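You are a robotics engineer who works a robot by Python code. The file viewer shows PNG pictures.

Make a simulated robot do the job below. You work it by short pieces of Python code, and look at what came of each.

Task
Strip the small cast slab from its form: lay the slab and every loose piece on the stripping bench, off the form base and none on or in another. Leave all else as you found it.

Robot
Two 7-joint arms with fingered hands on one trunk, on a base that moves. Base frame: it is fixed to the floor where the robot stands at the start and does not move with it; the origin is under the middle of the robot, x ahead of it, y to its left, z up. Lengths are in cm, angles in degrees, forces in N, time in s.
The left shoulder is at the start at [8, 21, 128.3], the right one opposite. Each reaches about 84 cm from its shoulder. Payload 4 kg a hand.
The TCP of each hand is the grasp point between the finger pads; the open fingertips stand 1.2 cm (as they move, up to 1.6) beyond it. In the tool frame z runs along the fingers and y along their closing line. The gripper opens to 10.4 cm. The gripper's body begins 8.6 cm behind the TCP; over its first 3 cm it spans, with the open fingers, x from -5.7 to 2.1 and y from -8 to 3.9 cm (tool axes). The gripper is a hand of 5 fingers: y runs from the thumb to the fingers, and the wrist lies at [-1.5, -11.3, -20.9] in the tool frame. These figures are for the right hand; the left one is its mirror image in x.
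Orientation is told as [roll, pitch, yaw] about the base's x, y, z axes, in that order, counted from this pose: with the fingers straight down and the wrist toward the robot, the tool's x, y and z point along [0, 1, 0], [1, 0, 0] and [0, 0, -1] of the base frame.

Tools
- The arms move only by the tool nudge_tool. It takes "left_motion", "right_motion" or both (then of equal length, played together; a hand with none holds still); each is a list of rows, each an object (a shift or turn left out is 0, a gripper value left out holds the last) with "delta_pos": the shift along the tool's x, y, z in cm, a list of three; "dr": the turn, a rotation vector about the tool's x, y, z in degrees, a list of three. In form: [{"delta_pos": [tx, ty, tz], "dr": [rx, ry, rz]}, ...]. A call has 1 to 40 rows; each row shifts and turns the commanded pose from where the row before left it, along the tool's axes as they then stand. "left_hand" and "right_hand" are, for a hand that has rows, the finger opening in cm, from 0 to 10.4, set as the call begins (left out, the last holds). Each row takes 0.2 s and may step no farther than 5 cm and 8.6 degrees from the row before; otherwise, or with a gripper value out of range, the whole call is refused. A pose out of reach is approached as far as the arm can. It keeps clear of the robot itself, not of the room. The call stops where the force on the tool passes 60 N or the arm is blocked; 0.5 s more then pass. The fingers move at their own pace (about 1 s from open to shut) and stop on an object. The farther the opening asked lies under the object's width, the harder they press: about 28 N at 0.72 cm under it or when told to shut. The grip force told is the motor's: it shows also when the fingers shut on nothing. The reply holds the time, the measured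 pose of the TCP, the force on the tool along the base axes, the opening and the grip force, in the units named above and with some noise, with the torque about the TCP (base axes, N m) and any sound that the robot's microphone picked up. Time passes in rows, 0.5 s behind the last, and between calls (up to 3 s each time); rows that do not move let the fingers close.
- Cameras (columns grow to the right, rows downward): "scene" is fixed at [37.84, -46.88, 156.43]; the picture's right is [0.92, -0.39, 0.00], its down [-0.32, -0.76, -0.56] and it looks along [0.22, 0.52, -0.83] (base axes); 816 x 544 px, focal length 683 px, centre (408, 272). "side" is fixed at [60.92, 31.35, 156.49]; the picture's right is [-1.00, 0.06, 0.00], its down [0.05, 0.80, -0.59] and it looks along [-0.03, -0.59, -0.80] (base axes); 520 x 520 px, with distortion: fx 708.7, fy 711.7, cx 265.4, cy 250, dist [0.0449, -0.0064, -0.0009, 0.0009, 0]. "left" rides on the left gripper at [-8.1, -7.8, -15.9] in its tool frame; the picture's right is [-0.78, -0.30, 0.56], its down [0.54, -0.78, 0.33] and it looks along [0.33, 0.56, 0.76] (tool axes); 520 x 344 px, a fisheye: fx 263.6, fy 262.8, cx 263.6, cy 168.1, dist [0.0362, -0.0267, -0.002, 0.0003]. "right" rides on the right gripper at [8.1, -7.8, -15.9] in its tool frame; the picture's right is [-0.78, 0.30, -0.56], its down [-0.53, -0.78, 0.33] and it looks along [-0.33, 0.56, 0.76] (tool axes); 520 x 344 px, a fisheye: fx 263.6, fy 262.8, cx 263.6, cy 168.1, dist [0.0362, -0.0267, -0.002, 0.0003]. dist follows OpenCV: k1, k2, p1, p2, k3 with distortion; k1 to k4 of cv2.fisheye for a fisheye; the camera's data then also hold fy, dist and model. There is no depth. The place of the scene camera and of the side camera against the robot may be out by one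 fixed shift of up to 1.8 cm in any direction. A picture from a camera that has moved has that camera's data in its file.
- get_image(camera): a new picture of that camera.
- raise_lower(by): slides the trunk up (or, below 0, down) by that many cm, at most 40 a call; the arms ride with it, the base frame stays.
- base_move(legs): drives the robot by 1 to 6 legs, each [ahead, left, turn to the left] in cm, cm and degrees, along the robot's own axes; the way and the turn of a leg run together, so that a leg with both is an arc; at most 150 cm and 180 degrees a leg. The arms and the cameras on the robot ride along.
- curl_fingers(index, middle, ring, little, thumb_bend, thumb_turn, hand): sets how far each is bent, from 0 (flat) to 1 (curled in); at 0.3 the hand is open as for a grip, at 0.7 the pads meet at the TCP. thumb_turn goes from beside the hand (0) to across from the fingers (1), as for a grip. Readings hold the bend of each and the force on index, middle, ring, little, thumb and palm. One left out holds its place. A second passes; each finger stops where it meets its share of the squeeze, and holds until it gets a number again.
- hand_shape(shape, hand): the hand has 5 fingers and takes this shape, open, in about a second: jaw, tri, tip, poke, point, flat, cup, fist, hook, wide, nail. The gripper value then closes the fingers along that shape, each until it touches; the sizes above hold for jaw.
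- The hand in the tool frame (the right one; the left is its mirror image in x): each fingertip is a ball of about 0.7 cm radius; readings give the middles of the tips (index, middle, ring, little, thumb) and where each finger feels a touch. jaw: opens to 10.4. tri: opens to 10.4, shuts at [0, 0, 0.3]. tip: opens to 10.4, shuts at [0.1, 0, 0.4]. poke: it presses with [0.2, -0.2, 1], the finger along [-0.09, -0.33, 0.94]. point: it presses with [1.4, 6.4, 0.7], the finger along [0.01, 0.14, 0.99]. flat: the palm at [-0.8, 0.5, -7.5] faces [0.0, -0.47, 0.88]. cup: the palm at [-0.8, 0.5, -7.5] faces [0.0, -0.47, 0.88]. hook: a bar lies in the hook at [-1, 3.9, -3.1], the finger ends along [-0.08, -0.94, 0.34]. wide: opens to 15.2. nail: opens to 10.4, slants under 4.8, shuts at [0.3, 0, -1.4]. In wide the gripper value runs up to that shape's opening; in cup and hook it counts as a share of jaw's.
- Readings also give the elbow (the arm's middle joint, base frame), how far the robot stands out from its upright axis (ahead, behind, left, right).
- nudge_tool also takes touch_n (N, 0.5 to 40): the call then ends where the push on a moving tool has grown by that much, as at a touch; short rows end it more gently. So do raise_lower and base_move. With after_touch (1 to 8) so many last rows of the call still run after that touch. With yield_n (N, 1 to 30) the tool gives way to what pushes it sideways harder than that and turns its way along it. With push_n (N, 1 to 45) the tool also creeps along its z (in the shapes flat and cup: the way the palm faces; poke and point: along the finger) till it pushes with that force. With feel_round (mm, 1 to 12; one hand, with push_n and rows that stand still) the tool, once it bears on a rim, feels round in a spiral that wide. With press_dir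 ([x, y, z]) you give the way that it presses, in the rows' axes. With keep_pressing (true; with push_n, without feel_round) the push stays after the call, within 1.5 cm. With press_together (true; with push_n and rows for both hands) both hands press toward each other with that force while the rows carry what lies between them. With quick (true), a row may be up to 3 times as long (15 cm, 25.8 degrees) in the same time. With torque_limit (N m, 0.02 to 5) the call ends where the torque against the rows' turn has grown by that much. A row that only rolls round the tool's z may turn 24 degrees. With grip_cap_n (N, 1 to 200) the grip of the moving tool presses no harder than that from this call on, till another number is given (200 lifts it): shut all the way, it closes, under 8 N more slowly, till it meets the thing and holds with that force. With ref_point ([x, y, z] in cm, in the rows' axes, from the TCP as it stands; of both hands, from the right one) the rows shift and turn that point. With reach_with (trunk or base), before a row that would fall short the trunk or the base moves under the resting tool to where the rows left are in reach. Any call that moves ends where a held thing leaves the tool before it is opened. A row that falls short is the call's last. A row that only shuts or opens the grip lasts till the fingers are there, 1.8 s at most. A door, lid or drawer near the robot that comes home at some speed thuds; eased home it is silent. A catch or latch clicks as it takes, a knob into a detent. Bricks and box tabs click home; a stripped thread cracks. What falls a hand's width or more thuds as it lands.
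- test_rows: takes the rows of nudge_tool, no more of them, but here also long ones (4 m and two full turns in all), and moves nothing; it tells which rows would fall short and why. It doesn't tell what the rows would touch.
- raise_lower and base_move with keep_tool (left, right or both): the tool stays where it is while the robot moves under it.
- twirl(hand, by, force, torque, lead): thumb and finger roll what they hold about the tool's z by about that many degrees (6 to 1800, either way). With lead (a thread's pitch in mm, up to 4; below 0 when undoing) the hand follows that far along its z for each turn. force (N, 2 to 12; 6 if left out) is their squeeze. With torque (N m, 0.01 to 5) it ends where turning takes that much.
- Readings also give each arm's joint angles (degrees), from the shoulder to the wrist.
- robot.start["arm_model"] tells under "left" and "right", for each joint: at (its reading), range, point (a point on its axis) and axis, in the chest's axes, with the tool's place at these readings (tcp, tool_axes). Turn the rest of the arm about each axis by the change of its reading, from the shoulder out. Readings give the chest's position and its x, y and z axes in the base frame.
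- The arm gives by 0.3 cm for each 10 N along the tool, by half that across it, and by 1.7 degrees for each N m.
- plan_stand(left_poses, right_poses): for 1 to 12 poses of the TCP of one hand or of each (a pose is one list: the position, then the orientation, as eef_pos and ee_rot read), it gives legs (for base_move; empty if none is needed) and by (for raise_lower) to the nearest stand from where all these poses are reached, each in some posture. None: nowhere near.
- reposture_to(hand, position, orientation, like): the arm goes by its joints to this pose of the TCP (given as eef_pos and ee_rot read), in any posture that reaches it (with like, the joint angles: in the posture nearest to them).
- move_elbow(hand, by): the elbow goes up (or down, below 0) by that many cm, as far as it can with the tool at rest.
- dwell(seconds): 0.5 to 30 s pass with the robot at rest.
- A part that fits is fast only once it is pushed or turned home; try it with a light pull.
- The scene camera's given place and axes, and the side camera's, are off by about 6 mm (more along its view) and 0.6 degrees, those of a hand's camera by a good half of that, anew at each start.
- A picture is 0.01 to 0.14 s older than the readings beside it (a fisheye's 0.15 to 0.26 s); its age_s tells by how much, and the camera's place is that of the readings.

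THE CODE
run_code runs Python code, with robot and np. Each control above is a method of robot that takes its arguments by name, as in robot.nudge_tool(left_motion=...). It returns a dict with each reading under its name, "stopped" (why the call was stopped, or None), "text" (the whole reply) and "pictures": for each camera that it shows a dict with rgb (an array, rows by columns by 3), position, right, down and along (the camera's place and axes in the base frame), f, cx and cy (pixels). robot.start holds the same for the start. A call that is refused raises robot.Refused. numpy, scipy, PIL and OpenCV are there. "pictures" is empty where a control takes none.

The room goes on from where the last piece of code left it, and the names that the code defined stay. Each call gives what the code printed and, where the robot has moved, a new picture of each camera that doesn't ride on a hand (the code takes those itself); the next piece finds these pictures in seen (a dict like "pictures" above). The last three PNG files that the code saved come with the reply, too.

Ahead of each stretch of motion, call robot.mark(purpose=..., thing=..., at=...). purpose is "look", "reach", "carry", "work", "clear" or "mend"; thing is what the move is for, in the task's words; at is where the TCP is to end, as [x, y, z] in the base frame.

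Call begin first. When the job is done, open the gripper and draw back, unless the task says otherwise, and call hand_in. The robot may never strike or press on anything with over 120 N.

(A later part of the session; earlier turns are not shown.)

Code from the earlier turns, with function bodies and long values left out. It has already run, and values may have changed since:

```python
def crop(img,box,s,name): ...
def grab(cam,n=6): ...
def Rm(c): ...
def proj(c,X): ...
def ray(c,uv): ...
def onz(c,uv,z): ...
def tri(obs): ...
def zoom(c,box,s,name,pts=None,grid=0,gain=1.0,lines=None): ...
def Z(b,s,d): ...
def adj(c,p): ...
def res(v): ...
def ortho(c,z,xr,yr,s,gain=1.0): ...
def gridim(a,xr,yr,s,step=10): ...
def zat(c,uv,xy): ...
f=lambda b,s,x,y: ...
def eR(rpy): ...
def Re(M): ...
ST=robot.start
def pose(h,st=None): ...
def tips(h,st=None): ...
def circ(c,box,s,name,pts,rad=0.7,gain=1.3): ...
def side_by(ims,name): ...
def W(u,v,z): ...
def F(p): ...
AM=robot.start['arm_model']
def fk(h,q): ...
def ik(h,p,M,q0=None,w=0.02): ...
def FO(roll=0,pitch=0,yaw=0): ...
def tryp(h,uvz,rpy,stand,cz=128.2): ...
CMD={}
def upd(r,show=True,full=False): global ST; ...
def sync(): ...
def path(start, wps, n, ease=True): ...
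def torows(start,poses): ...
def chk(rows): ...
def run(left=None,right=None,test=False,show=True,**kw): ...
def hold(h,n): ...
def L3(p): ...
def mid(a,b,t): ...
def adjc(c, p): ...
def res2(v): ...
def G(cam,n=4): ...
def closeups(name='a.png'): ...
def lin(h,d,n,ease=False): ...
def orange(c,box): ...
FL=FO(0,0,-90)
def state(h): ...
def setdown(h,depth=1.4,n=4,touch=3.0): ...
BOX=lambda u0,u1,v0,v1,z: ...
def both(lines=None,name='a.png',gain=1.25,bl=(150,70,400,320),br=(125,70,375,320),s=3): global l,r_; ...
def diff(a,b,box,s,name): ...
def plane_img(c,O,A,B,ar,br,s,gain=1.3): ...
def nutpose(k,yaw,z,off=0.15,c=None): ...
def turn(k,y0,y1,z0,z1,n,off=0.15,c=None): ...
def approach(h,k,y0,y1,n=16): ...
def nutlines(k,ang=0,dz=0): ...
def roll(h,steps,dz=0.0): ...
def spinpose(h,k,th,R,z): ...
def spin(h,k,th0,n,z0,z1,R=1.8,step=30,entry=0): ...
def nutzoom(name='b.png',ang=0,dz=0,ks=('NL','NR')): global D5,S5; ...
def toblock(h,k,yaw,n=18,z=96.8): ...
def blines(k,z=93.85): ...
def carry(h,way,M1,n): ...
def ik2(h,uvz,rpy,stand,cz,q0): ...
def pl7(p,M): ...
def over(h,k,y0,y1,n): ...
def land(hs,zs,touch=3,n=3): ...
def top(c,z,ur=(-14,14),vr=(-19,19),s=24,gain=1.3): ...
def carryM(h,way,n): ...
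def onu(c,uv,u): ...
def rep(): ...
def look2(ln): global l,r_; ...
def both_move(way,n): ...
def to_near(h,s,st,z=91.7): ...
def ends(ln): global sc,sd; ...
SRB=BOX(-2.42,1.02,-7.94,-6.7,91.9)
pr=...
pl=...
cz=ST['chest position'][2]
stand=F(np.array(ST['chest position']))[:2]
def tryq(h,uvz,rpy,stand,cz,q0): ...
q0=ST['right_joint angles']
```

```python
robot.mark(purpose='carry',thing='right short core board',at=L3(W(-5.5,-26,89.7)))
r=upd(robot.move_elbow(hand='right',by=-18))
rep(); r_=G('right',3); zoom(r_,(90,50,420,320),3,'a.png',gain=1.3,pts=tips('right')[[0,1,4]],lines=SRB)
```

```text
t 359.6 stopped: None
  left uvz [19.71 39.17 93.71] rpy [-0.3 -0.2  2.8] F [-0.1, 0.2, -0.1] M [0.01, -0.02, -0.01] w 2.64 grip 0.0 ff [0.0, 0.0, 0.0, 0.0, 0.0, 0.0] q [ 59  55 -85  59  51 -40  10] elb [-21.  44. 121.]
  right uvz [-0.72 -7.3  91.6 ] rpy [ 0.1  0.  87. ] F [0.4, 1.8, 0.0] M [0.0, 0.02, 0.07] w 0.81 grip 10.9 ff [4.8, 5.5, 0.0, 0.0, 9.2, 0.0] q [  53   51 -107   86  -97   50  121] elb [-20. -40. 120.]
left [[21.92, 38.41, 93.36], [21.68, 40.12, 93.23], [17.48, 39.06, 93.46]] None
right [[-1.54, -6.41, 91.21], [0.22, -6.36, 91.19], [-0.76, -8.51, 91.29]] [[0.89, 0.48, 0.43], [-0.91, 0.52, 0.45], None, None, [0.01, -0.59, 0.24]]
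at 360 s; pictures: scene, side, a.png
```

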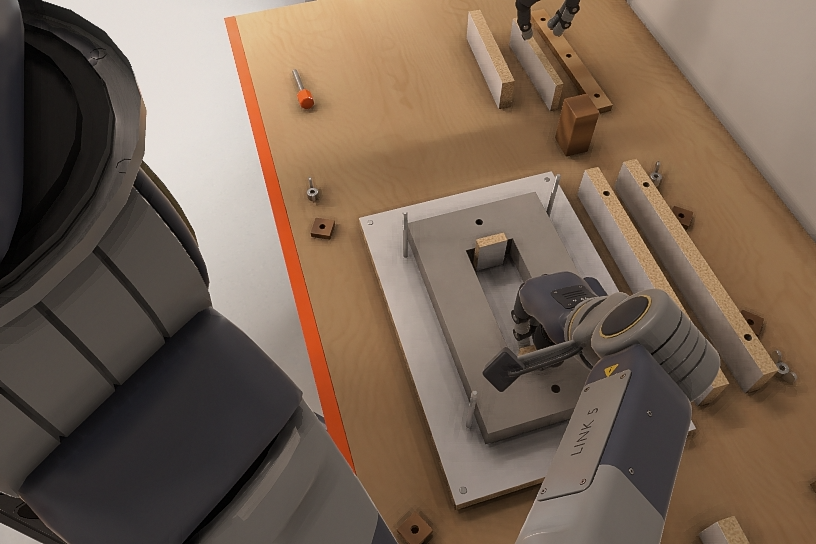

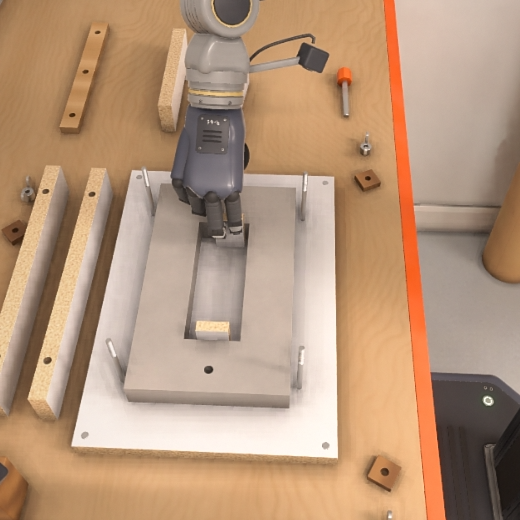

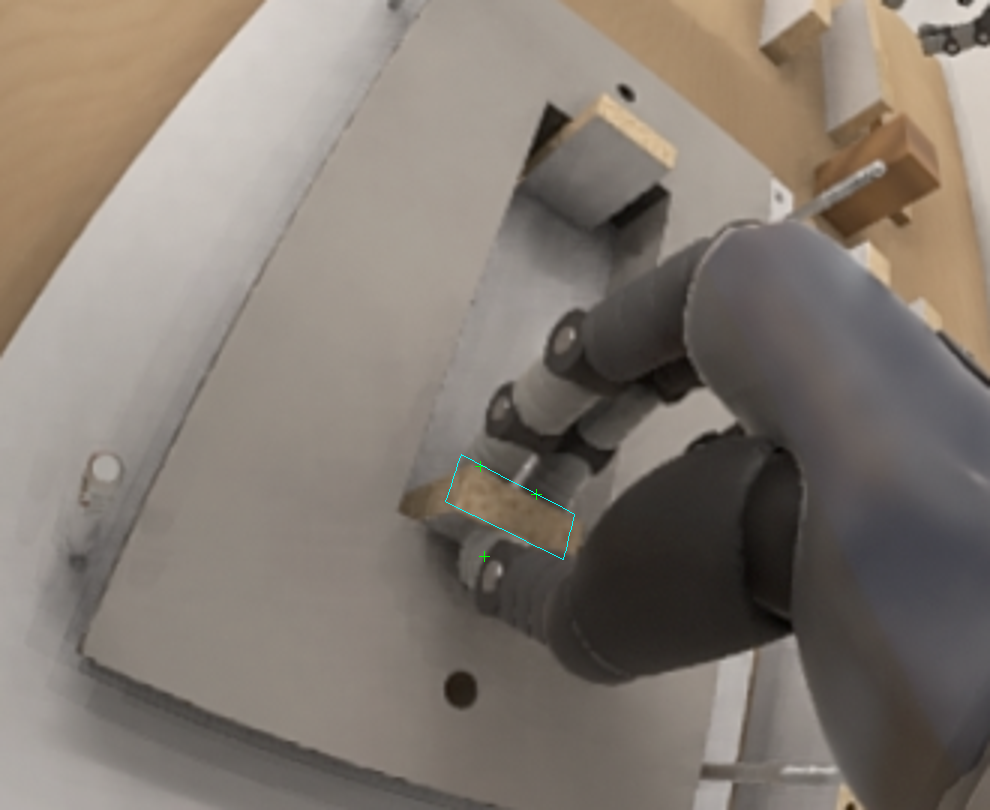

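```python
sync(); ZR=CMD['right'][0][2]
pr=carryM('right',[(-0.7,-6.8,93.0,(0,0,87)),(-0.8,-6.9,96.2,(0,0,87)),(-2,-13,97.5,(0,0,88)),(-4.5,-23,95.5,(0,0,90)),(-5.5,-26,90.5,(0,0,90))],22)
pl=carryM('left',[(17,35,98,(0,0,-10)),(6,21,99,(0,0,-55)),(0.4,10,97,(0,0,-88)),(-0.1,7.4,94.5,(0,0,-90)),(-0.1,7.35,92.2,(0,0,-90))],22)
run(left=pl,right=pr,test=True)
r=run(left=pl,right=pr)
SLB=BOX(-1.83,1.63,6.8,8.0,91.9)
rep(); both(lines=SLB,bl=(110,50,440,320),br=(90,50,420,320),s=2.4)
```

```text
{'left_motion': (np.float64(2.47), np.float64(6.12)), 'right_motion': (np.float64(1.88), np.float64(0.3))}
every row is in reach
left fingertips at the last pose, as now bent (base frame): [[63.3, -9.9, 91.5], [65.0, -10.0, 91.5], [67.0, -7.4, 97.4], [68.2, -7.3, 98.1], [64.6, -5.7, 91.6]]
right fingertips at the last pose, as now bent (base frame): [[54.8, -39.5, 90.1], [56.6, -39.6, 90.1], [58.1, -41.1, 97.1], [59.3, -41.4, 97.6], [55.5, -41.7, 90.2]]
t 365.1 stopped: None
  left uvz [-0.16  7.41 92.08] rpy [ -0.2   0.4 -89.8] F [-0.2, -0.4, -0.3] M [-0.03, -0.03, 0.01] w 2.64 grip 0.0 ff [0.0, 0.0, 0.1, 0.0, 0.0, 0.0] q [  48   49 -102   83   81  -54  -59] elb [-19.  40. 119.]
  right uvz [ -5.56 -25.96  90.53] rpy [-0.2  0.2 90.2] F [-0.3, 0.3, 0.2] M [0.01, 0.02, 0.02] w 0.82 grip 10.9 ff [5.1, 5.0, 0.0, 0.1, 10.1, 0.0] q [  82   56 -112   82  -83   64   86] elb [-31. -45. 122.]
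  >> left joints allow a turn about the tool's z of: [140.0, -190.0] | right joints allow a turn about the tool's z of: [60.0, -220.0]
left [[-1.02, 5.24, 91.71], [0.7, 5.4, 91.58], [-0.17, 9.64, 91.86]] None
right [[-6.42, -25.12, 90.13], [-4.7, -25.07, 90.13], [-5.52, -27.28, 90.22]] [[0.93, 0.49, 0.39], [-0.89, 0.53, 0.27], None, None, [-0.01, -0.69, 0.28]]
at 365 s; pictures: scene, side, a.png
```

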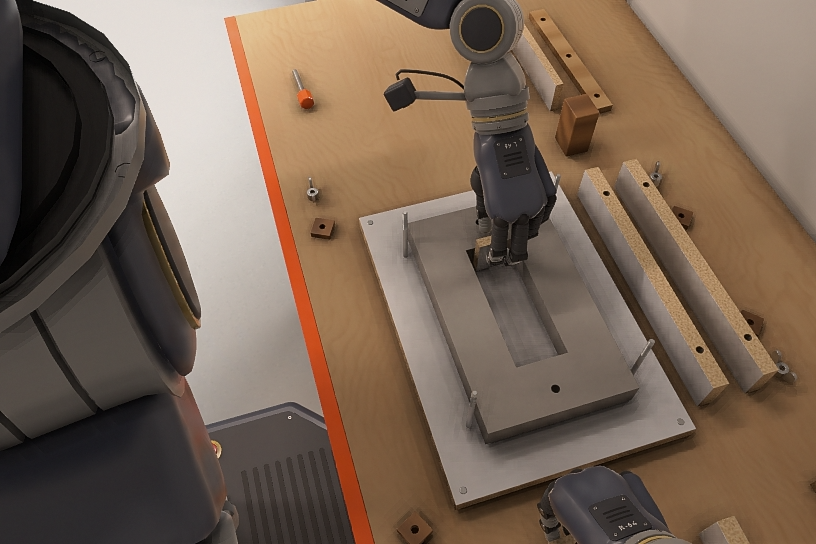

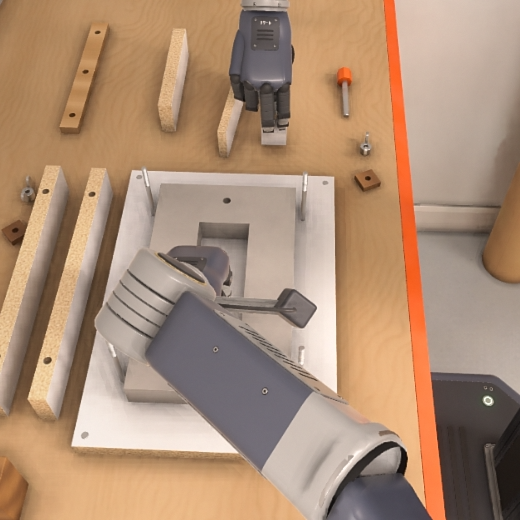

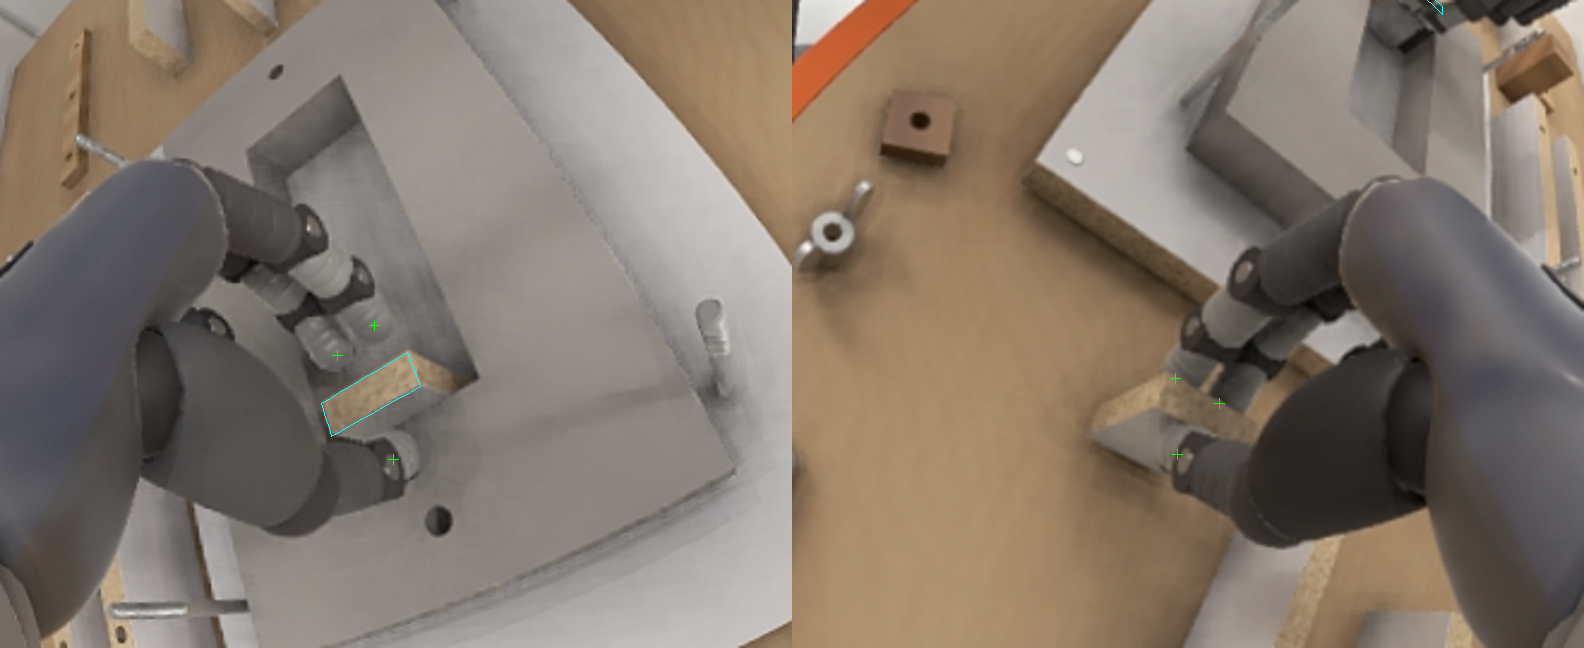

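```python
sync()
pl=carryM('left',[(-0.12,7.33,91.52,(0,0,-90))],2); pl+=pl[-1:]*2
r=run(left=pl,right=lin('right',[0,0,89.58-CMD['right'][0][2]],4),touch_n=2.5)
zl=pose('left')[0][2]; zr=pose('right')[0][2]
if zr<89.85 and 91.3<zl<91.75:
    sync()
    robot.mark(purpose='reach',thing='left short core board',at=L3(CMD['left'][0]))
    r=run(left=hold('left',6),right=hold('right',3)+lin('right',[0,0,4],3),left_hand=0,right_hand=2.9,grip_cap_n=11)
rep(); both(lines=SLB,bl=(110,50,440,320),br=(90,50,420,320),s=2.4)
```

```text
t 366.6 stopped: stopped in row 4 (right hand): the force on the tool changed by as much as was asked; the commanded pose now lies on the row's line, as far along as the tool got
  left uvz [ 0.04  7.2  91.49] rpy [  0.   -0.2 -89.9] F [-0.1, 0.1, 0.3] M [-0.01, 0.0, 0.03] w 2.64 grip 0.1 ff [0.0, 0.0, 0.1, 0.0, 0.0, 0.1] q [  49   48 -102   82   82  -53  -61] elb [-19.  40. 119.]
  right uvz [ -5.45 -26.03  89.86] rpy [-0.2  0.2 90.2] F [0.5, 0.7, 0.6] M [-0.02, 0.02, 0.0] w 0.83 grip 10.9 ff [5.5, 4.9, 0.1, 0.1, 10.4, 0.1] q [  82   55 -112   81  -83   64   85] elb [-31. -45. 122.]
  >> left joints allow a turn about the tool's z of: [140.0, -190.0] | right joints allow a turn about the tool's z of: [60.0, -220.0] | stopped in row 4 (right hand): the force on the tool changed by as much as was asked; the commanded pose now lies on the row's line, as far along as the tool got
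left [[-0.82, 5.03, 91.14], [0.9, 5.18, 91.02], [0.04, 9.43, 91.24]] None
right [[-6.31, -25.19, 89.46], [-4.6, -25.14, 89.46], [-5.41, -27.35, 89.55]] [[0.91, 0.44, 0.39], [-0.87, 0.53, 0.31], None, None, [-0.05, -0.72, 0.34]]
at 367 s; pictures: scene, side, a.png
```

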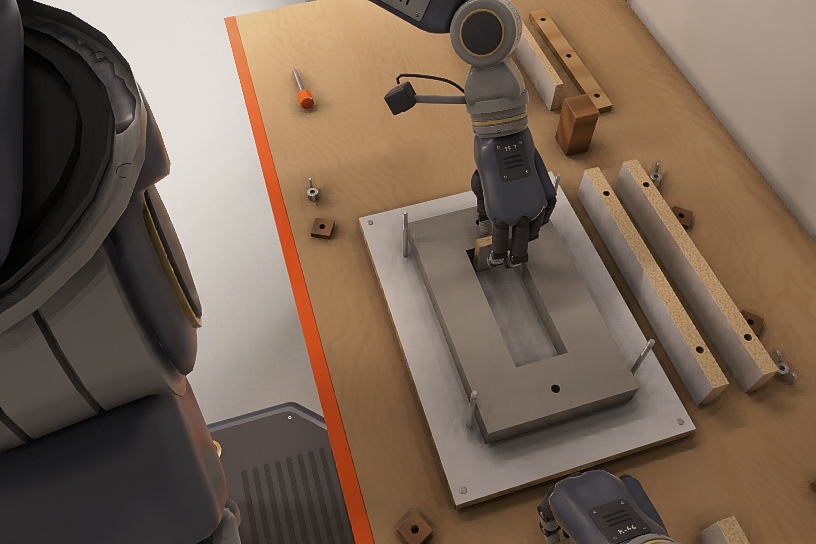

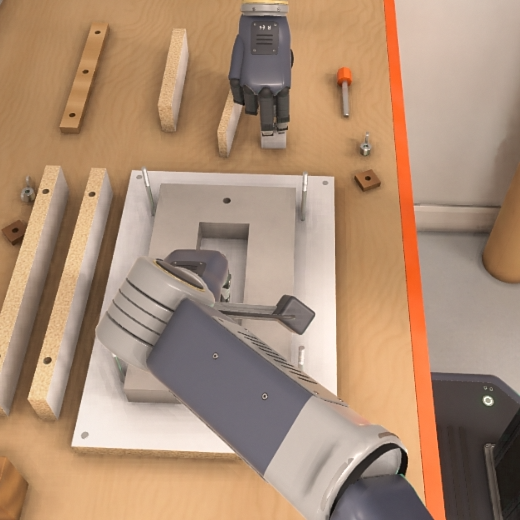

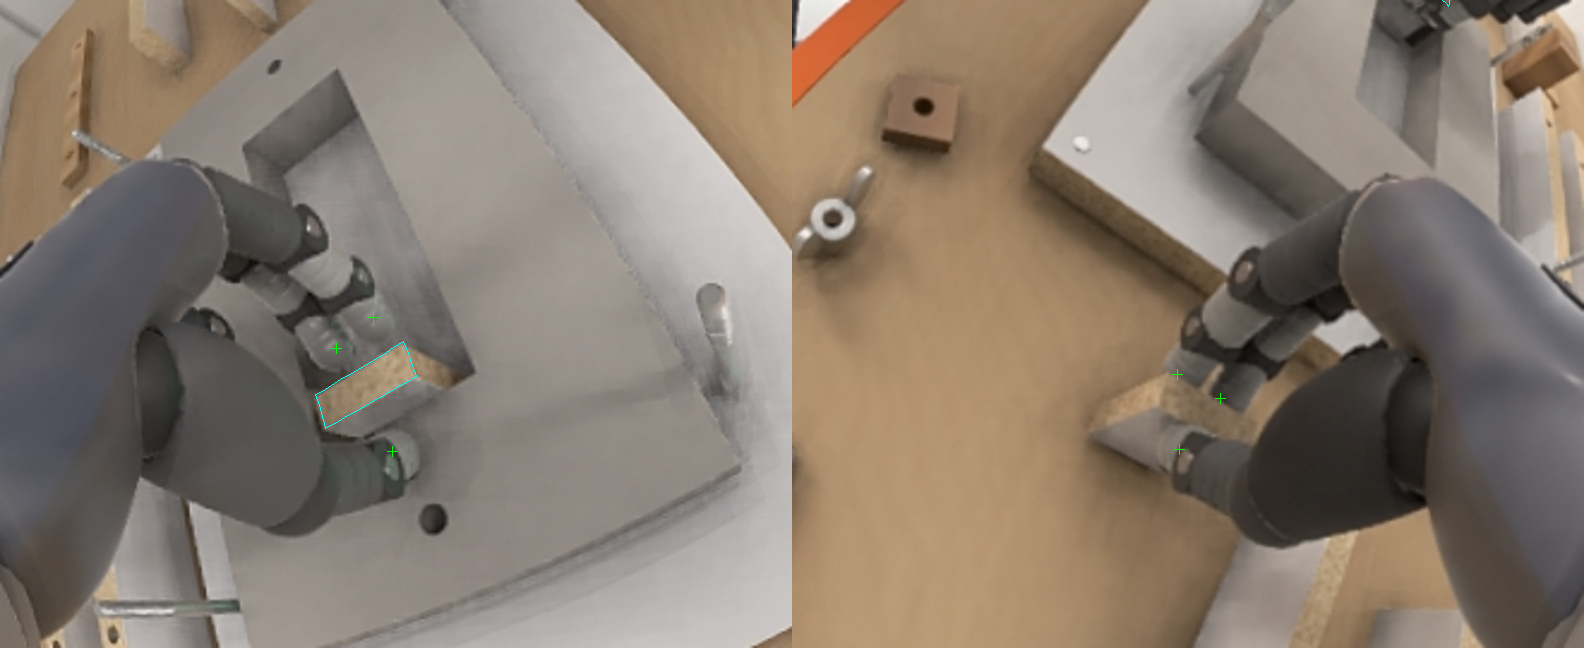

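```python
sync()
robot.mark(purpose='reach',thing='left short core board',at=L3(W(-0.05,7.33,91.5)))
pl=carryM('left',[(-0.05,7.33,91.5,(0,0,-90))],1)*6
r=run(left=pl,right=hold('right',3)+lin('right',[0,0,4],3),left_hand=0,right_hand=2.9,grip_cap_n=11)
rep(); both(lines=SLB,bl=(110,50,440,320),br=(90,50,420,320),s=2.4)
```

```text
t 368.2 stopped: None
  left uvz [-0.02  7.35 91.36] rpy [  0.   -0.2 -89.9] F [0.1, -0.4, -0.7] M [-0.02, 0.0, 0.05] w 0.8 grip 11.0 ff [4.9, 4.8, 0.1, 0.0, 9.2, 0.0] q [  49   48 -102   82   82  -53  -61] elb [-19.  40. 118.]
  right uvz [ -5.53 -26.01  93.73] rpy [-0.2  0.2 90.2] F [-0.2, -0.1, -0.4] M [-0.01, 0.02, -0.01] w 2.93 grip 0.1 ff [0.0, 0.0, 0.0, 0.0, 0.0, 0.0] q [  83   60 -111   87  -82   66   90] elb [-32. -47. 124.]
  >> left joints allow a turn about the tool's z of: [140.0, -190.0] | right joints allow a turn about the tool's z of: [60.0, -230.0]
left [[-0.9, 6.32, 90.9], [0.76, 6.28, 90.96], [-0.03, 8.53, 91.02]] [[-0.89, 0.57, 0.36], [0.83, 0.64, 0.37], None, None, [-0.04, -0.58, 0.3]]
right [[-6.4, -23.91, 93.35], [-4.66, -23.96, 93.36], [-5.55, -28.31, 93.52]] None
at 368 s; pictures: scene, side, a.png
```

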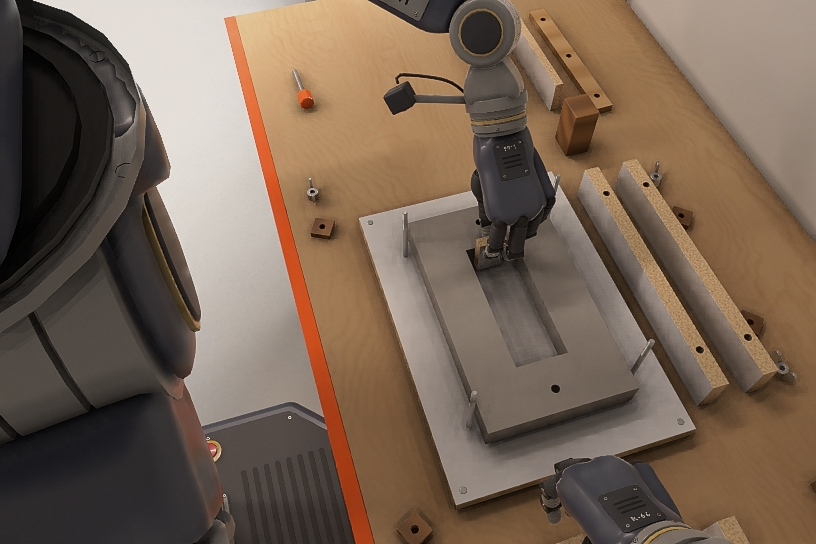

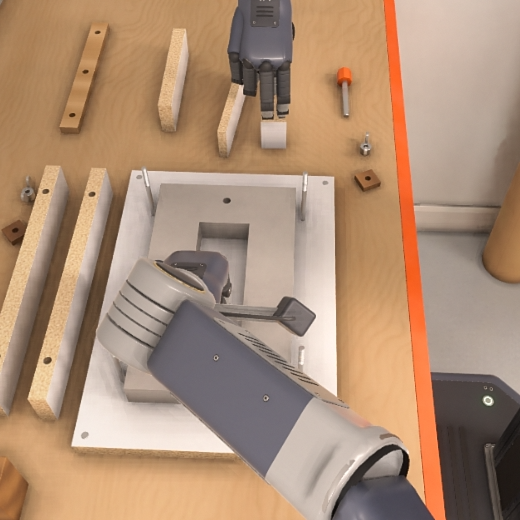

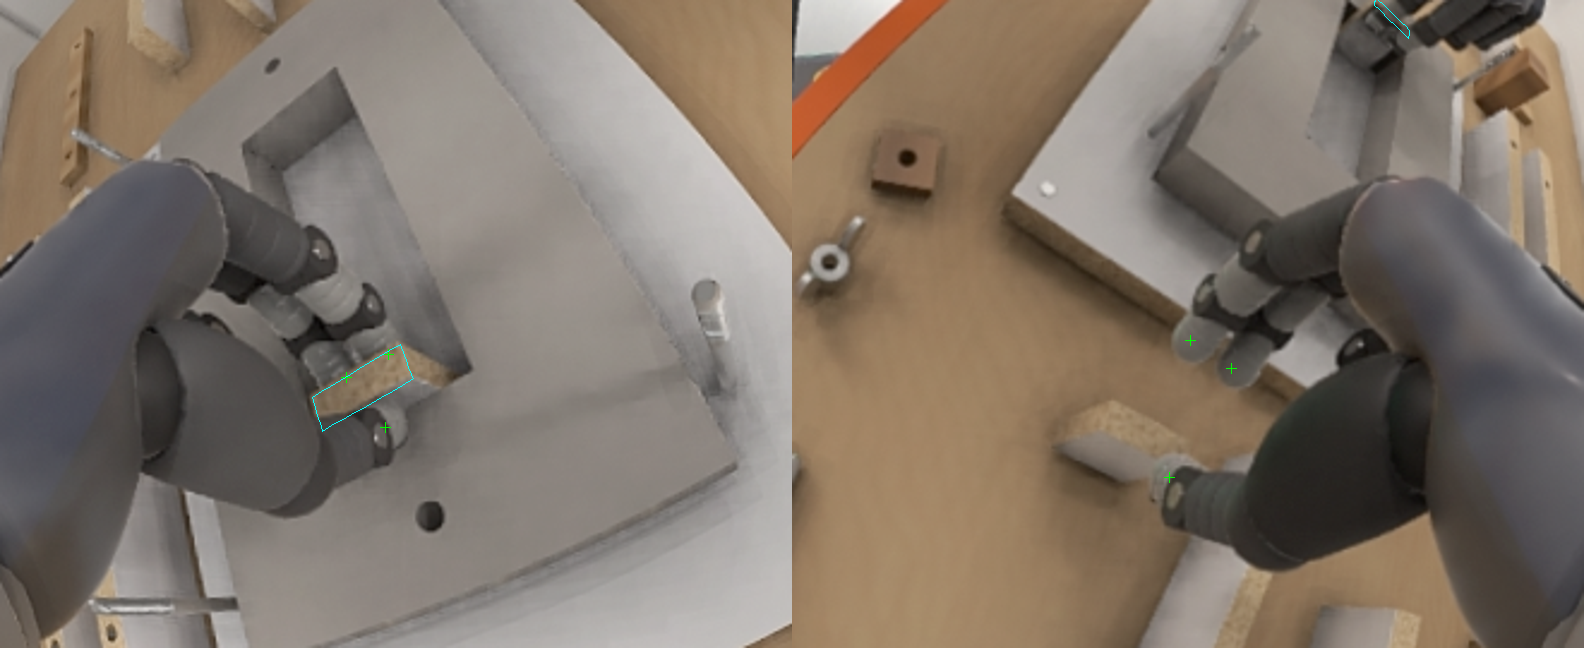

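```python
sync(); ZL=CMD['left'][0][2]
YL=(0,0,-90); YR=(0,0,90)
pl=carryM('left',[(0,6.9,93.0,YL),(0,7.0,96.2,YL),(-1,14,97.5,YL),(-6,24,97,YL),(-13,32,94.5,YL),(-14.5,33.5,90.3,YL)],22)
pr=carryM('right',[(-4.5,-23,95.3,YR),(-1,-14,95.3,YR),(0,-11.1,93,YR),(0,-11,89.6,YR)],22)
run(left=pl,right=pr,test=True)
robot.mark(purpose='carry',thing='left short core board',at=L3(W(-14.5,33.5,89.5)))
r=run(left=pl,right=pr,right_hand=7.6)
SLAB=BOX(-8.5,8.5,-14,14,90.28)+BOX(-3,3,-8,8,90.28)
rep(); both(lines=SLAB,bl=(110,50,440,320),br=(90,50,420,340),s=2.4)
```

```text
{'left_motion': (np.float64(2.58), np.float64(0.12)), 'right_motion': (np.float64(1.26), np.float64(0.08))}
every row is in reach
left fingertips at the last pose, as now bent (base frame): [[51.6, 18.8, 90.0], [53.3, 18.5, 90.0], [55.2, 20.1, 96.4], [56.3, 20.1, 97.1], [52.7, 20.9, 90.1]]
right fingertips at the last pose, as now bent (base frame): [[62.0, -23.9, 89.3], [63.8, -24.1, 89.3], [65.1, -26.9, 95.4], [66.2, -27.2, 96.0], [62.4, -28.3, 89.4]]
t 373.7 stopped: None
  left uvz [-14.21  33.38  90.52] rpy [  0.1   0.3 -89.9] F [-0.4, -0.4, -0.5] M [-0.04, 0.02, 0.02] w 0.9 grip 11.2 ff [5.0, 4.7, 0.0, 0.1, 9.8, 0.0] q [ 104   60 -120   89   97  -68 -105] elb [-40.  47. 124.]
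  right uvz [ -0.01 -11.03  89.81] rpy [-0.1  0.  89.8] F [0.5, -0.5, -0.1] M [-0.03, 0.02, 0.02] w 7.55 grip 0.0 ff [0.0, 0.0, 0.0, 0.0, 0.0, 0.0] q [  55   51 -107   79  -90   52  108] elb [-21. -41. 120.]
  >> left joints allow a turn about the tool's z of: [160.0, -50.0] | right joints allow a turn about the tool's z of: [60.0, -260.0]
left [[-15.08, 32.35, 90.05], [-13.36, 32.37, 90.09], [-14.22, 34.56, 90.19]] [[-0.91, 0.47, 0.39], [0.91, 0.58, 0.31], None, None, [-0.03, -0.69, 0.34]]
right [[-0.85, -6.53, 89.37], [0.81, -6.47, 89.36], [0.01, -15.6, 89.44]] None
at 374 s; pictures: scene, side, a.png
```

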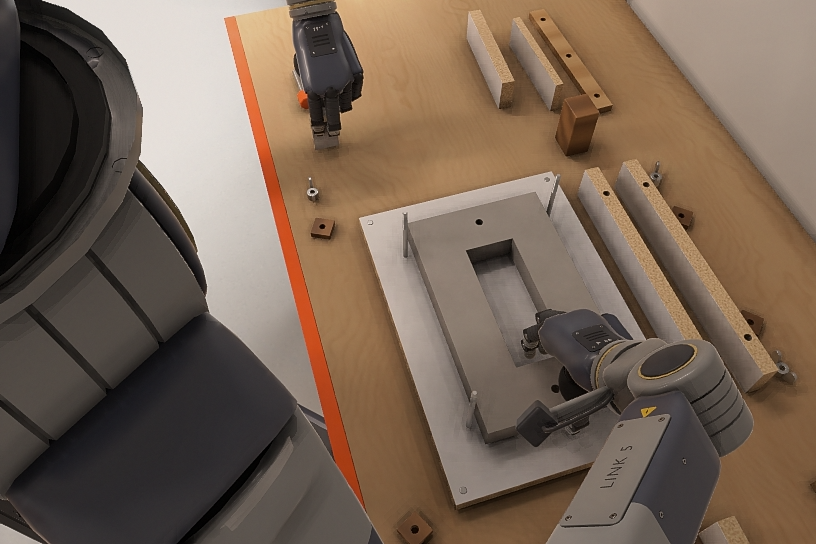

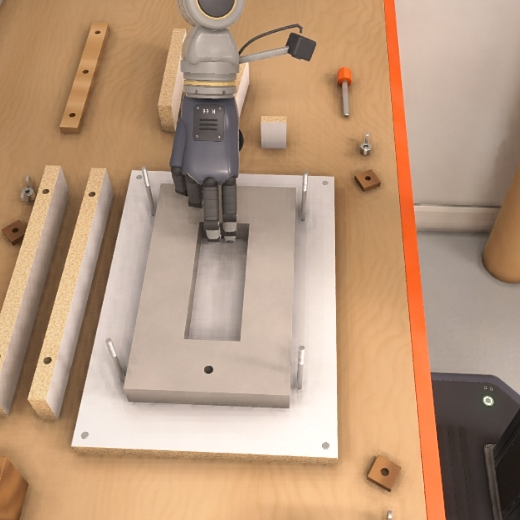

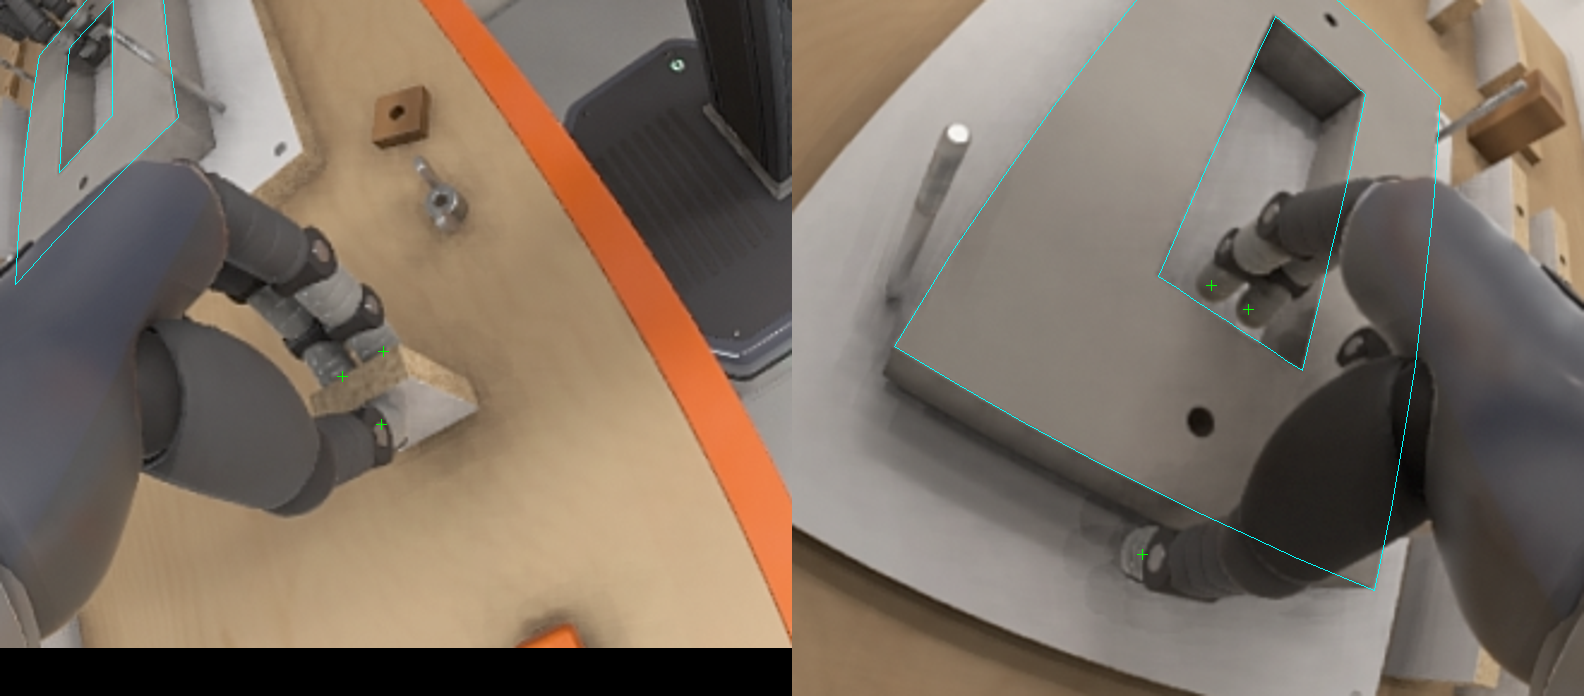

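```python
sync()
pr=carryM('right',[(0,-11,88.65,YR)],3); pr+=pr[-1:]
r=run(left=lin('left',[0,0,89.35-CMD['left'][0][2]],4),right=pr,touch_n=2.5)
rep()
sync()
pl0=hold('left',3)+lin('left',[0,0,3.5],2)
pl=path(pl0[-1],[(W(*w),FL) for w in [(-11,30,96.3),(-2.5,19,96.5),(-0.1,12,94.5),(0,11,92.5),(0,11,88.9)]],16)
run(left=pl0+pl,test=True)
```

```text
t 374.8 stopped: None
  left uvz [-14.4   33.57  89.47] rpy [  0.1   0.3 -89.9] F [0.3, 0.4, 2.4] M [0.03, -0.02, 0.01] w 0.93 grip 11.1 ff [5.1, 4.8, 0.0, 0.0, 10.2, 0.0] q [ 104   59 -121   87   96  -67 -106] elb [-40.  47. 124.]
  right uvz [  0.08 -10.95  88.48] rpy [-0.1  0.  89.8] F [-0.3, 0.4, -0.3] M [-0.01, 0.03, 0.02] w 7.55 grip 0.1 ff [0.0, 0.1, 0.0, 0.0, 0.0, 0.0] q [  55   50 -107   77  -90   52  106] elb [-21. -40. 119.]
  >> left joints allow a turn about the tool's z of: [160.0, -50.0] | right joints allow a turn about the tool's z of: [60.0, -260.0]
left [[-15.3, 32.62, 89.12], [-13.55, 32.56, 89.04], [-14.41, 34.75, 89.14]] [[-1.01, 0.55, 0.34], [0.88, 0.46, 0.33], None, None, [-0.05, -0.63, 0.3]]
right [[-0.76, -6.45, 88.04], [0.9, -6.39, 88.03], [0.1, -15.52, 88.11]] None
{'left_motion': (np.float64(2.76), np.float64(0.1))}
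every row is in reach
left fingertips at the last pose, as now bent (base frame): [[63.6, -5.1, 88.5], [65.4, -5.3, 88.4], [67.2, -4.1, 95.2], [68.4, -4.0, 95.7], [64.8, -3.0, 88.4]]
at 375 s; pictures: scene, side
```

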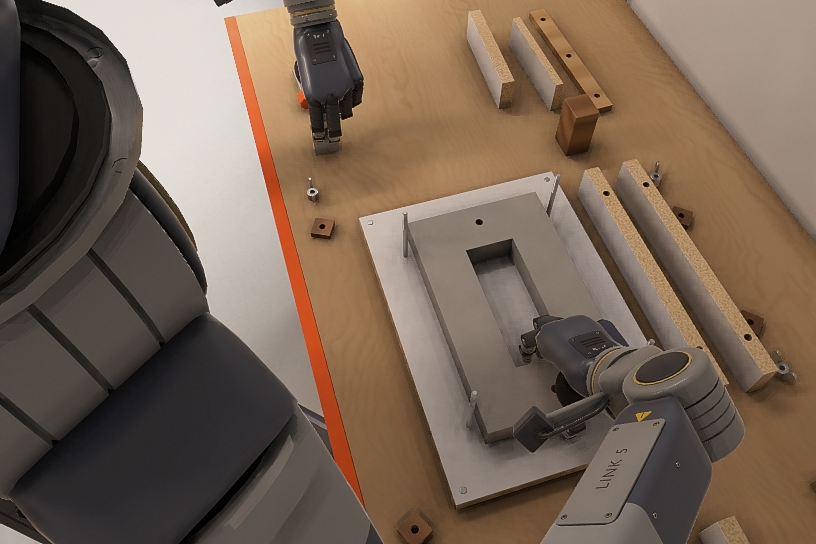

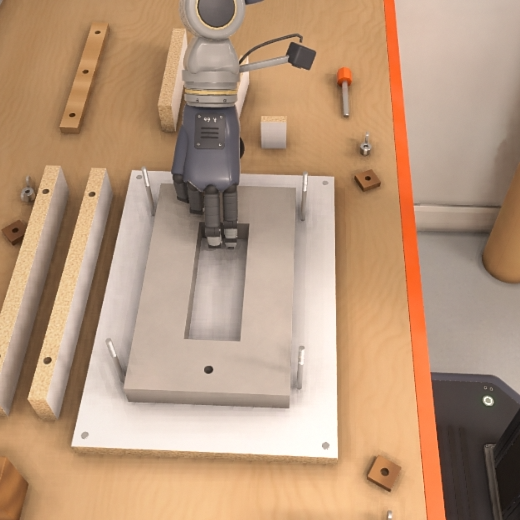

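```python
robot.mark(purpose='reach',thing='slab',at=L3(W(0,11,88.6)))
r=run(left=pl0+pl,left_hand=7.6)
rep(); both(lines=SLAB,bl=(110,50,440,340),br=(90,50,420,340),s=2.4)
```

```text
t 380.8 stopped: None
  left uvz [-0.06 11.07 88.69] rpy [  0.   -0.1 -90. ] F [-0.8, 0.4, 0.2] M [0.03, 0.01, -0.02] w 7.6 grip 0.2 ff [0.1, 0.0, 0.1, 0.0, 0.2, 0.0] q [  53   50 -108   78   88  -50  -70] elb [-20.  42. 119.]
  right uvz [  0.04 -11.    88.43] rpy [-0.1  0.  89.8] F [0.1, -0.4, -0.4] M [0.0, 0.0, 0.02] w 7.55 grip 0.1 ff [0.0, 0.1, 0.1, 0.0, 0.0, 0.1] q [  55   50 -107   77  -90   52  106] elb [-21. -40. 119.]
  >> left joints allow a turn about the tool's z of: [140.0, -190.0]
left [[-0.95, 6.58, 88.36], [0.84, 6.54, 88.31], [0.01, 15.64, 88.41]] None
right [[-0.81, -6.5, 87.99], [0.85, -6.43, 87.98], [0.06, -15.57, 88.06]] None
at 381 s; pictures: scene, side, a.png
```

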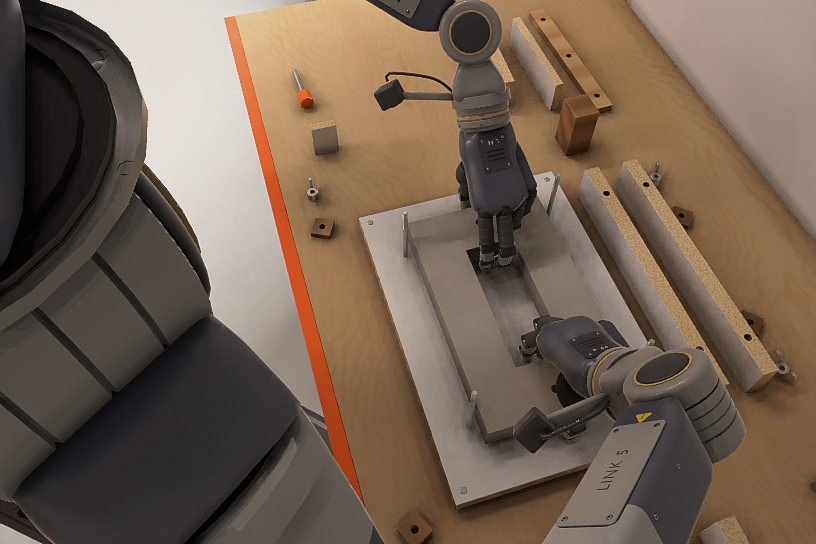

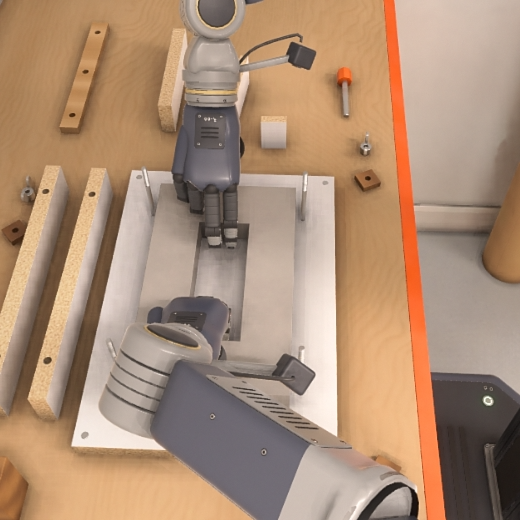

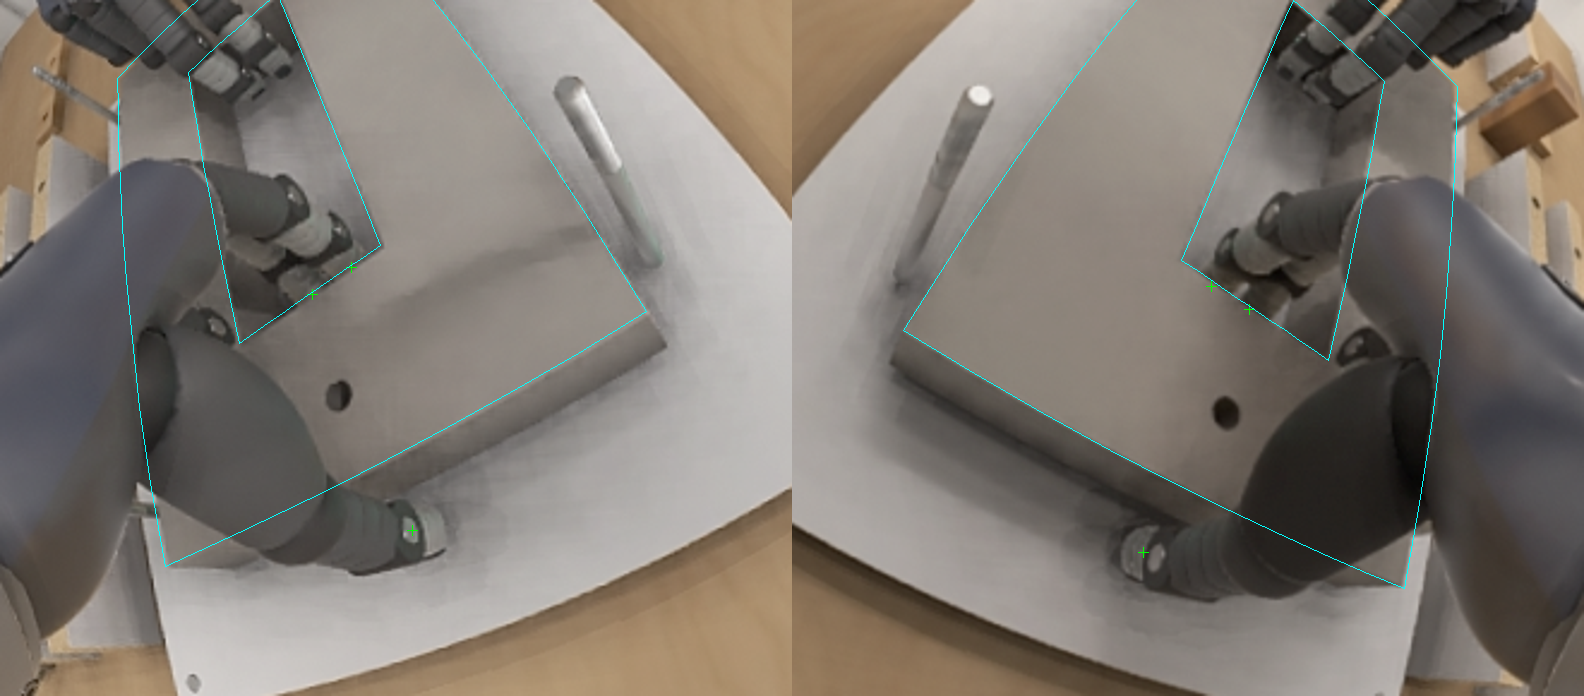

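```python
sync()
r=run(left=hold('left',1),right=hold('right',1),left_hand=0,right_hand=0,grip_cap_n=200)
rep(); sync()
a=both_move([(0,0,1),(0,18,1),(0,36.5,1),(0,36.8,-2)],30)
run(**a,test=True)
for cz_ in (138.2,133):
    tryq('left',(0,47.6,86.8),(0,0,-90),stand,cz_,ST['left_joint angles']); tryq('right',(0,25.6,86.6),(0,0,90),stand,cz_,ST['right_joint angles'])
both(lines=SLAB,bl=(110,50,440,340),br=(90,50,420,340),s=2.4)
```

```text
t 383.4 stopped: None
  left uvz [-0.02 10.97 88.61] rpy [ -0.1   0.  -89.9] F [-1.2, -2.4, -0.3] M [0.03, -0.02, 0.03] w 4.76 grip 28.0 ff [15.2, 15.0, 0.0, 0.0, 27.6, 0.0] q [  53   50 -108   78   88  -50  -70] elb [-20.  42. 119.]
  right uvz [  0.06 -10.97  88.42] rpy [-0.1 -0.1 89.7] F [0.9, 0.7, -0.5] M [-0.04, -0.01, -0.12] w 4.75 grip 27.7 ff [13.9, 13.8, 0.0, 0.0, 27.3, 0.1] q [  55   50 -108   78  -90   51  106] elb [-21. -40. 119.]
  >> left joints allow a turn about the tool's z of: [140.0, -190.0] | right joints allow a turn about the tool's z of: [60.0, -260.0]
left [[-0.97, 7.56, 88.17], [0.75, 7.44, 88.32], [-0.09, 14.43, 88.31]] [[-0.93, 3.04, 0.48], [0.81, 3.07, 0.36], None, None, [0.04, -2.92, 0.3]]
right [[-0.84, -7.54, 87.99], [0.88, -7.63, 88.05], [0.06, -14.3, 88.08]] [[0.92, 3.07, 0.38], [-0.77, 2.98, 0.39], None, None, [-0.04, -3.03, 0.33]]
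{'left_motion': (np.float64(2.18), np.float64(0.0)), 'right_motion': (np.float64(2.18), np.float64(0.0))}
every row is in reach
left fingertips at the last pose, as now bent (base frame): [[67.1, 29.0, 86.3], [68.8, 28.8, 86.3], [70.9, 32.6, 93.2], [72.1, 32.5, 93.8], [68.7, 35.8, 86.4]]
right fingertips at the last pose, as now bent (base frame): [[65.5, 14.1, 86.2], [67.2, 13.9, 86.2], [68.5, 9.7, 93.1], [69.6, 9.6, 93.6], [65.7, 7.2, 86.3]]
l (0, 47.6, 86.8) (0, 0, -90) err 0.00 [  57   55  -69   18   87  -88 -136] elbow [-21.  43. 120.]
r (0, 25.6, 86.6) (0, 0, 90) err 0.00 [-28  54 -80  29 -86  34 129] elbow [-10. -10. 120.]
l (0, 47.6, 86.8) (0, 0, -90) err 0.00 [  67   59  -81   35   95  -90 -126] elbow [-24.  46. 117.]
r (0, 25.6, 86.6) (0, 0, 90) err 0.00 [ -22   55  -78   43 -100   40  142] elbow [ -9. -13. 116.]
at 383 s; pictures: scene, side, a.png
```

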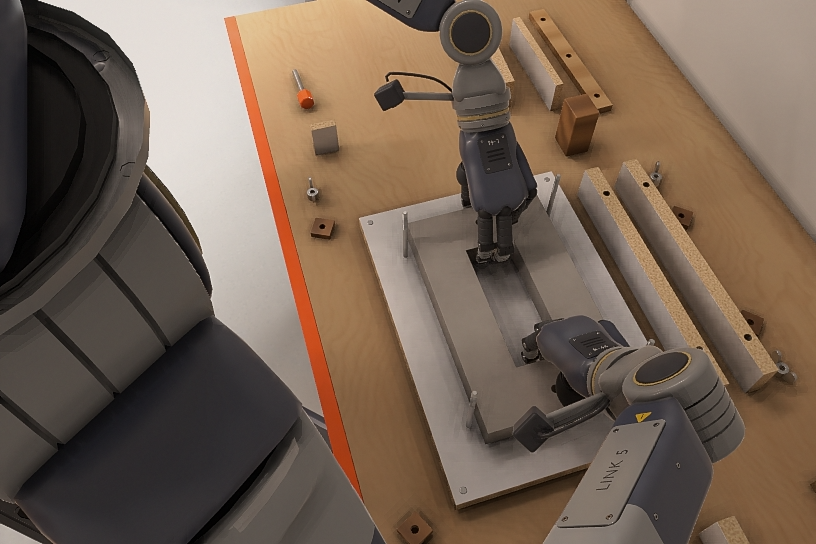

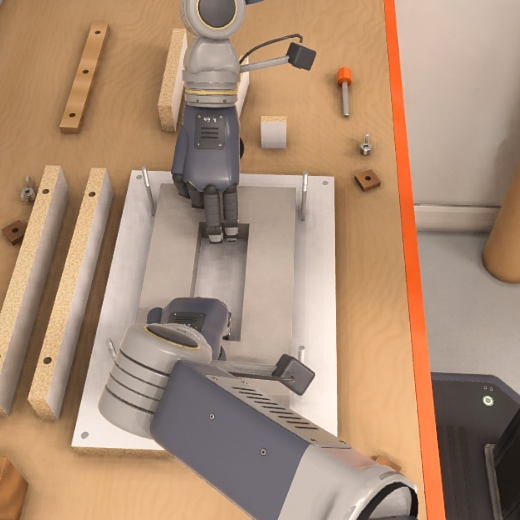

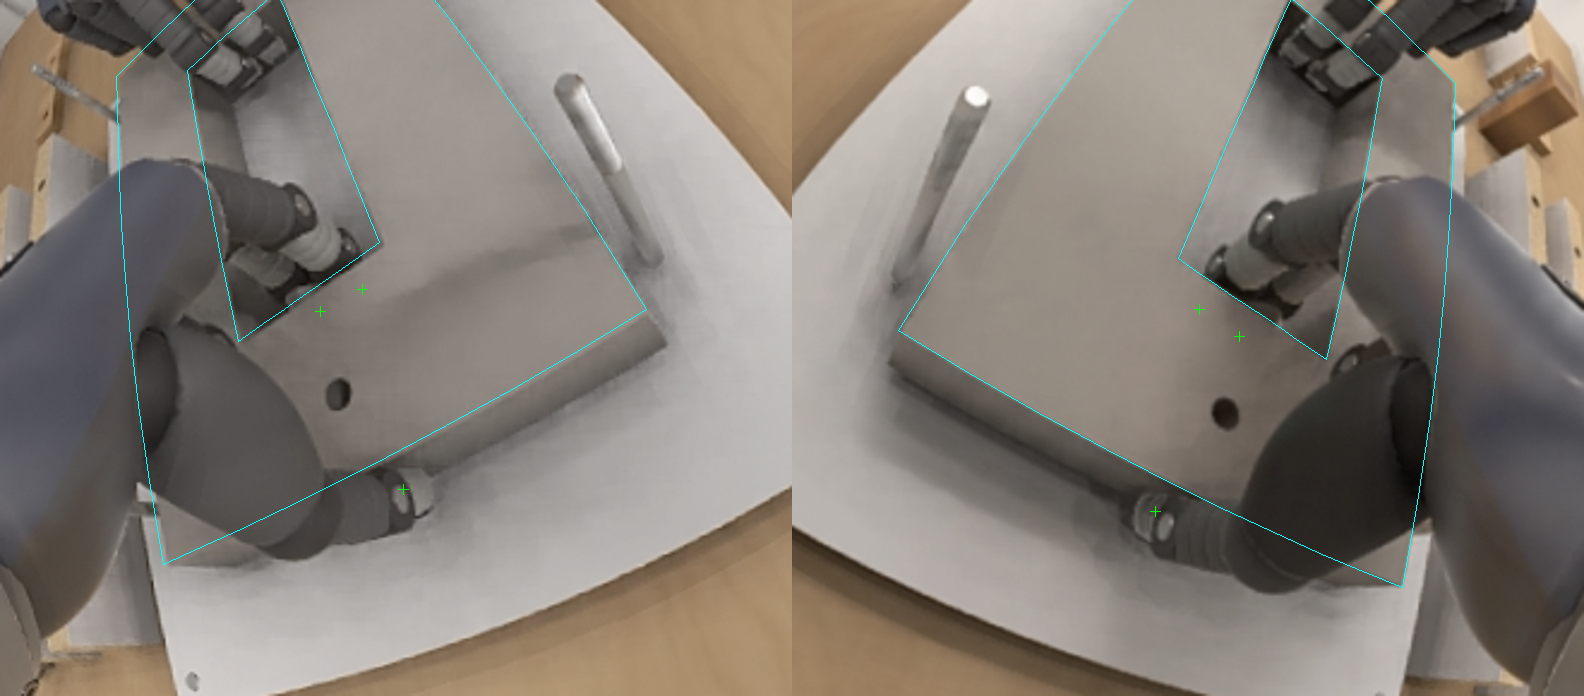

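```python
sync(); ZL,ZR=CMD['left'][0][2],CMD['right'][0][2]
robot.mark(purpose='carry',thing='slab',at=L3(W(0,47.6,86.75)))
pl=lin('left',[0,0,1.6],6); pr=lin('right',[0,0,1.6],6)
r=run(left=pl+pl[-1:]*2,right=pr+pr[-1:]*2)
rep()
dz=(pose('left')[0][2]-ZL+pose('right')[0][2]-ZR)/2; print(dz)
SB=lambda dv,dz:BOX(-8.5,8.5,-14+dv,14+dv,90.28+dz)+BOX(-3,3,-8+dv,8+dv,90.28+dz)
both(lines=SB(0,dz),bl=(110,50,440,340),br=(90,50,420,340),s=2.4)
```

```text
t 386.0 stopped: None
  left uvz [-0.11 10.91 90.44] rpy [ -0.1   0.1 -90. ] F [-0.2, 1.6, -14.1] M [0.11, 0.01, -0.04] w 4.62 grip 27.7 ff [13.1, 13.2, 0.0, 0.1, 27.3, 0.0] q [  54   52 -108   82   88  -50  -67] elb [-20.  42. 120.]
  right uvz [ -0.01 -10.97  90.24] rpy [ 0.   0.1 90.1] F [0.4, -0.7, -13.6] M [-0.02, 0.01, -0.1] w 4.67 grip 28.0 ff [13.4, 12.8, 0.0, 0.1, 27.4, 0.1] q [  56   52 -108   81  -91   52  109] elb [-21. -41. 120.]
  >> left joints allow a turn about the tool's z of: [140.0, -190.0] | right joints allow a turn about the tool's z of: [60.0, -260.0]
left [[-1.0, 7.5, 90.03], [0.71, 7.51, 89.94], [-0.22, 14.23, 90.09]] [[-0.91, 2.99, 0.38], [0.76, 2.94, 0.41], None, None, [-0.12, -3.05, 0.22]]
right [[-1.05, -7.6, 89.85], [0.79, -7.63, 89.85], [-0.19, -14.51, 90.01]] [[0.94, 3.0, 0.41], [-0.84, 2.91, 0.44], None, None, [0.1, -3.02, 0.32]]
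1.8249999999999957
at 386 s; pictures: scene, side, a.png
```

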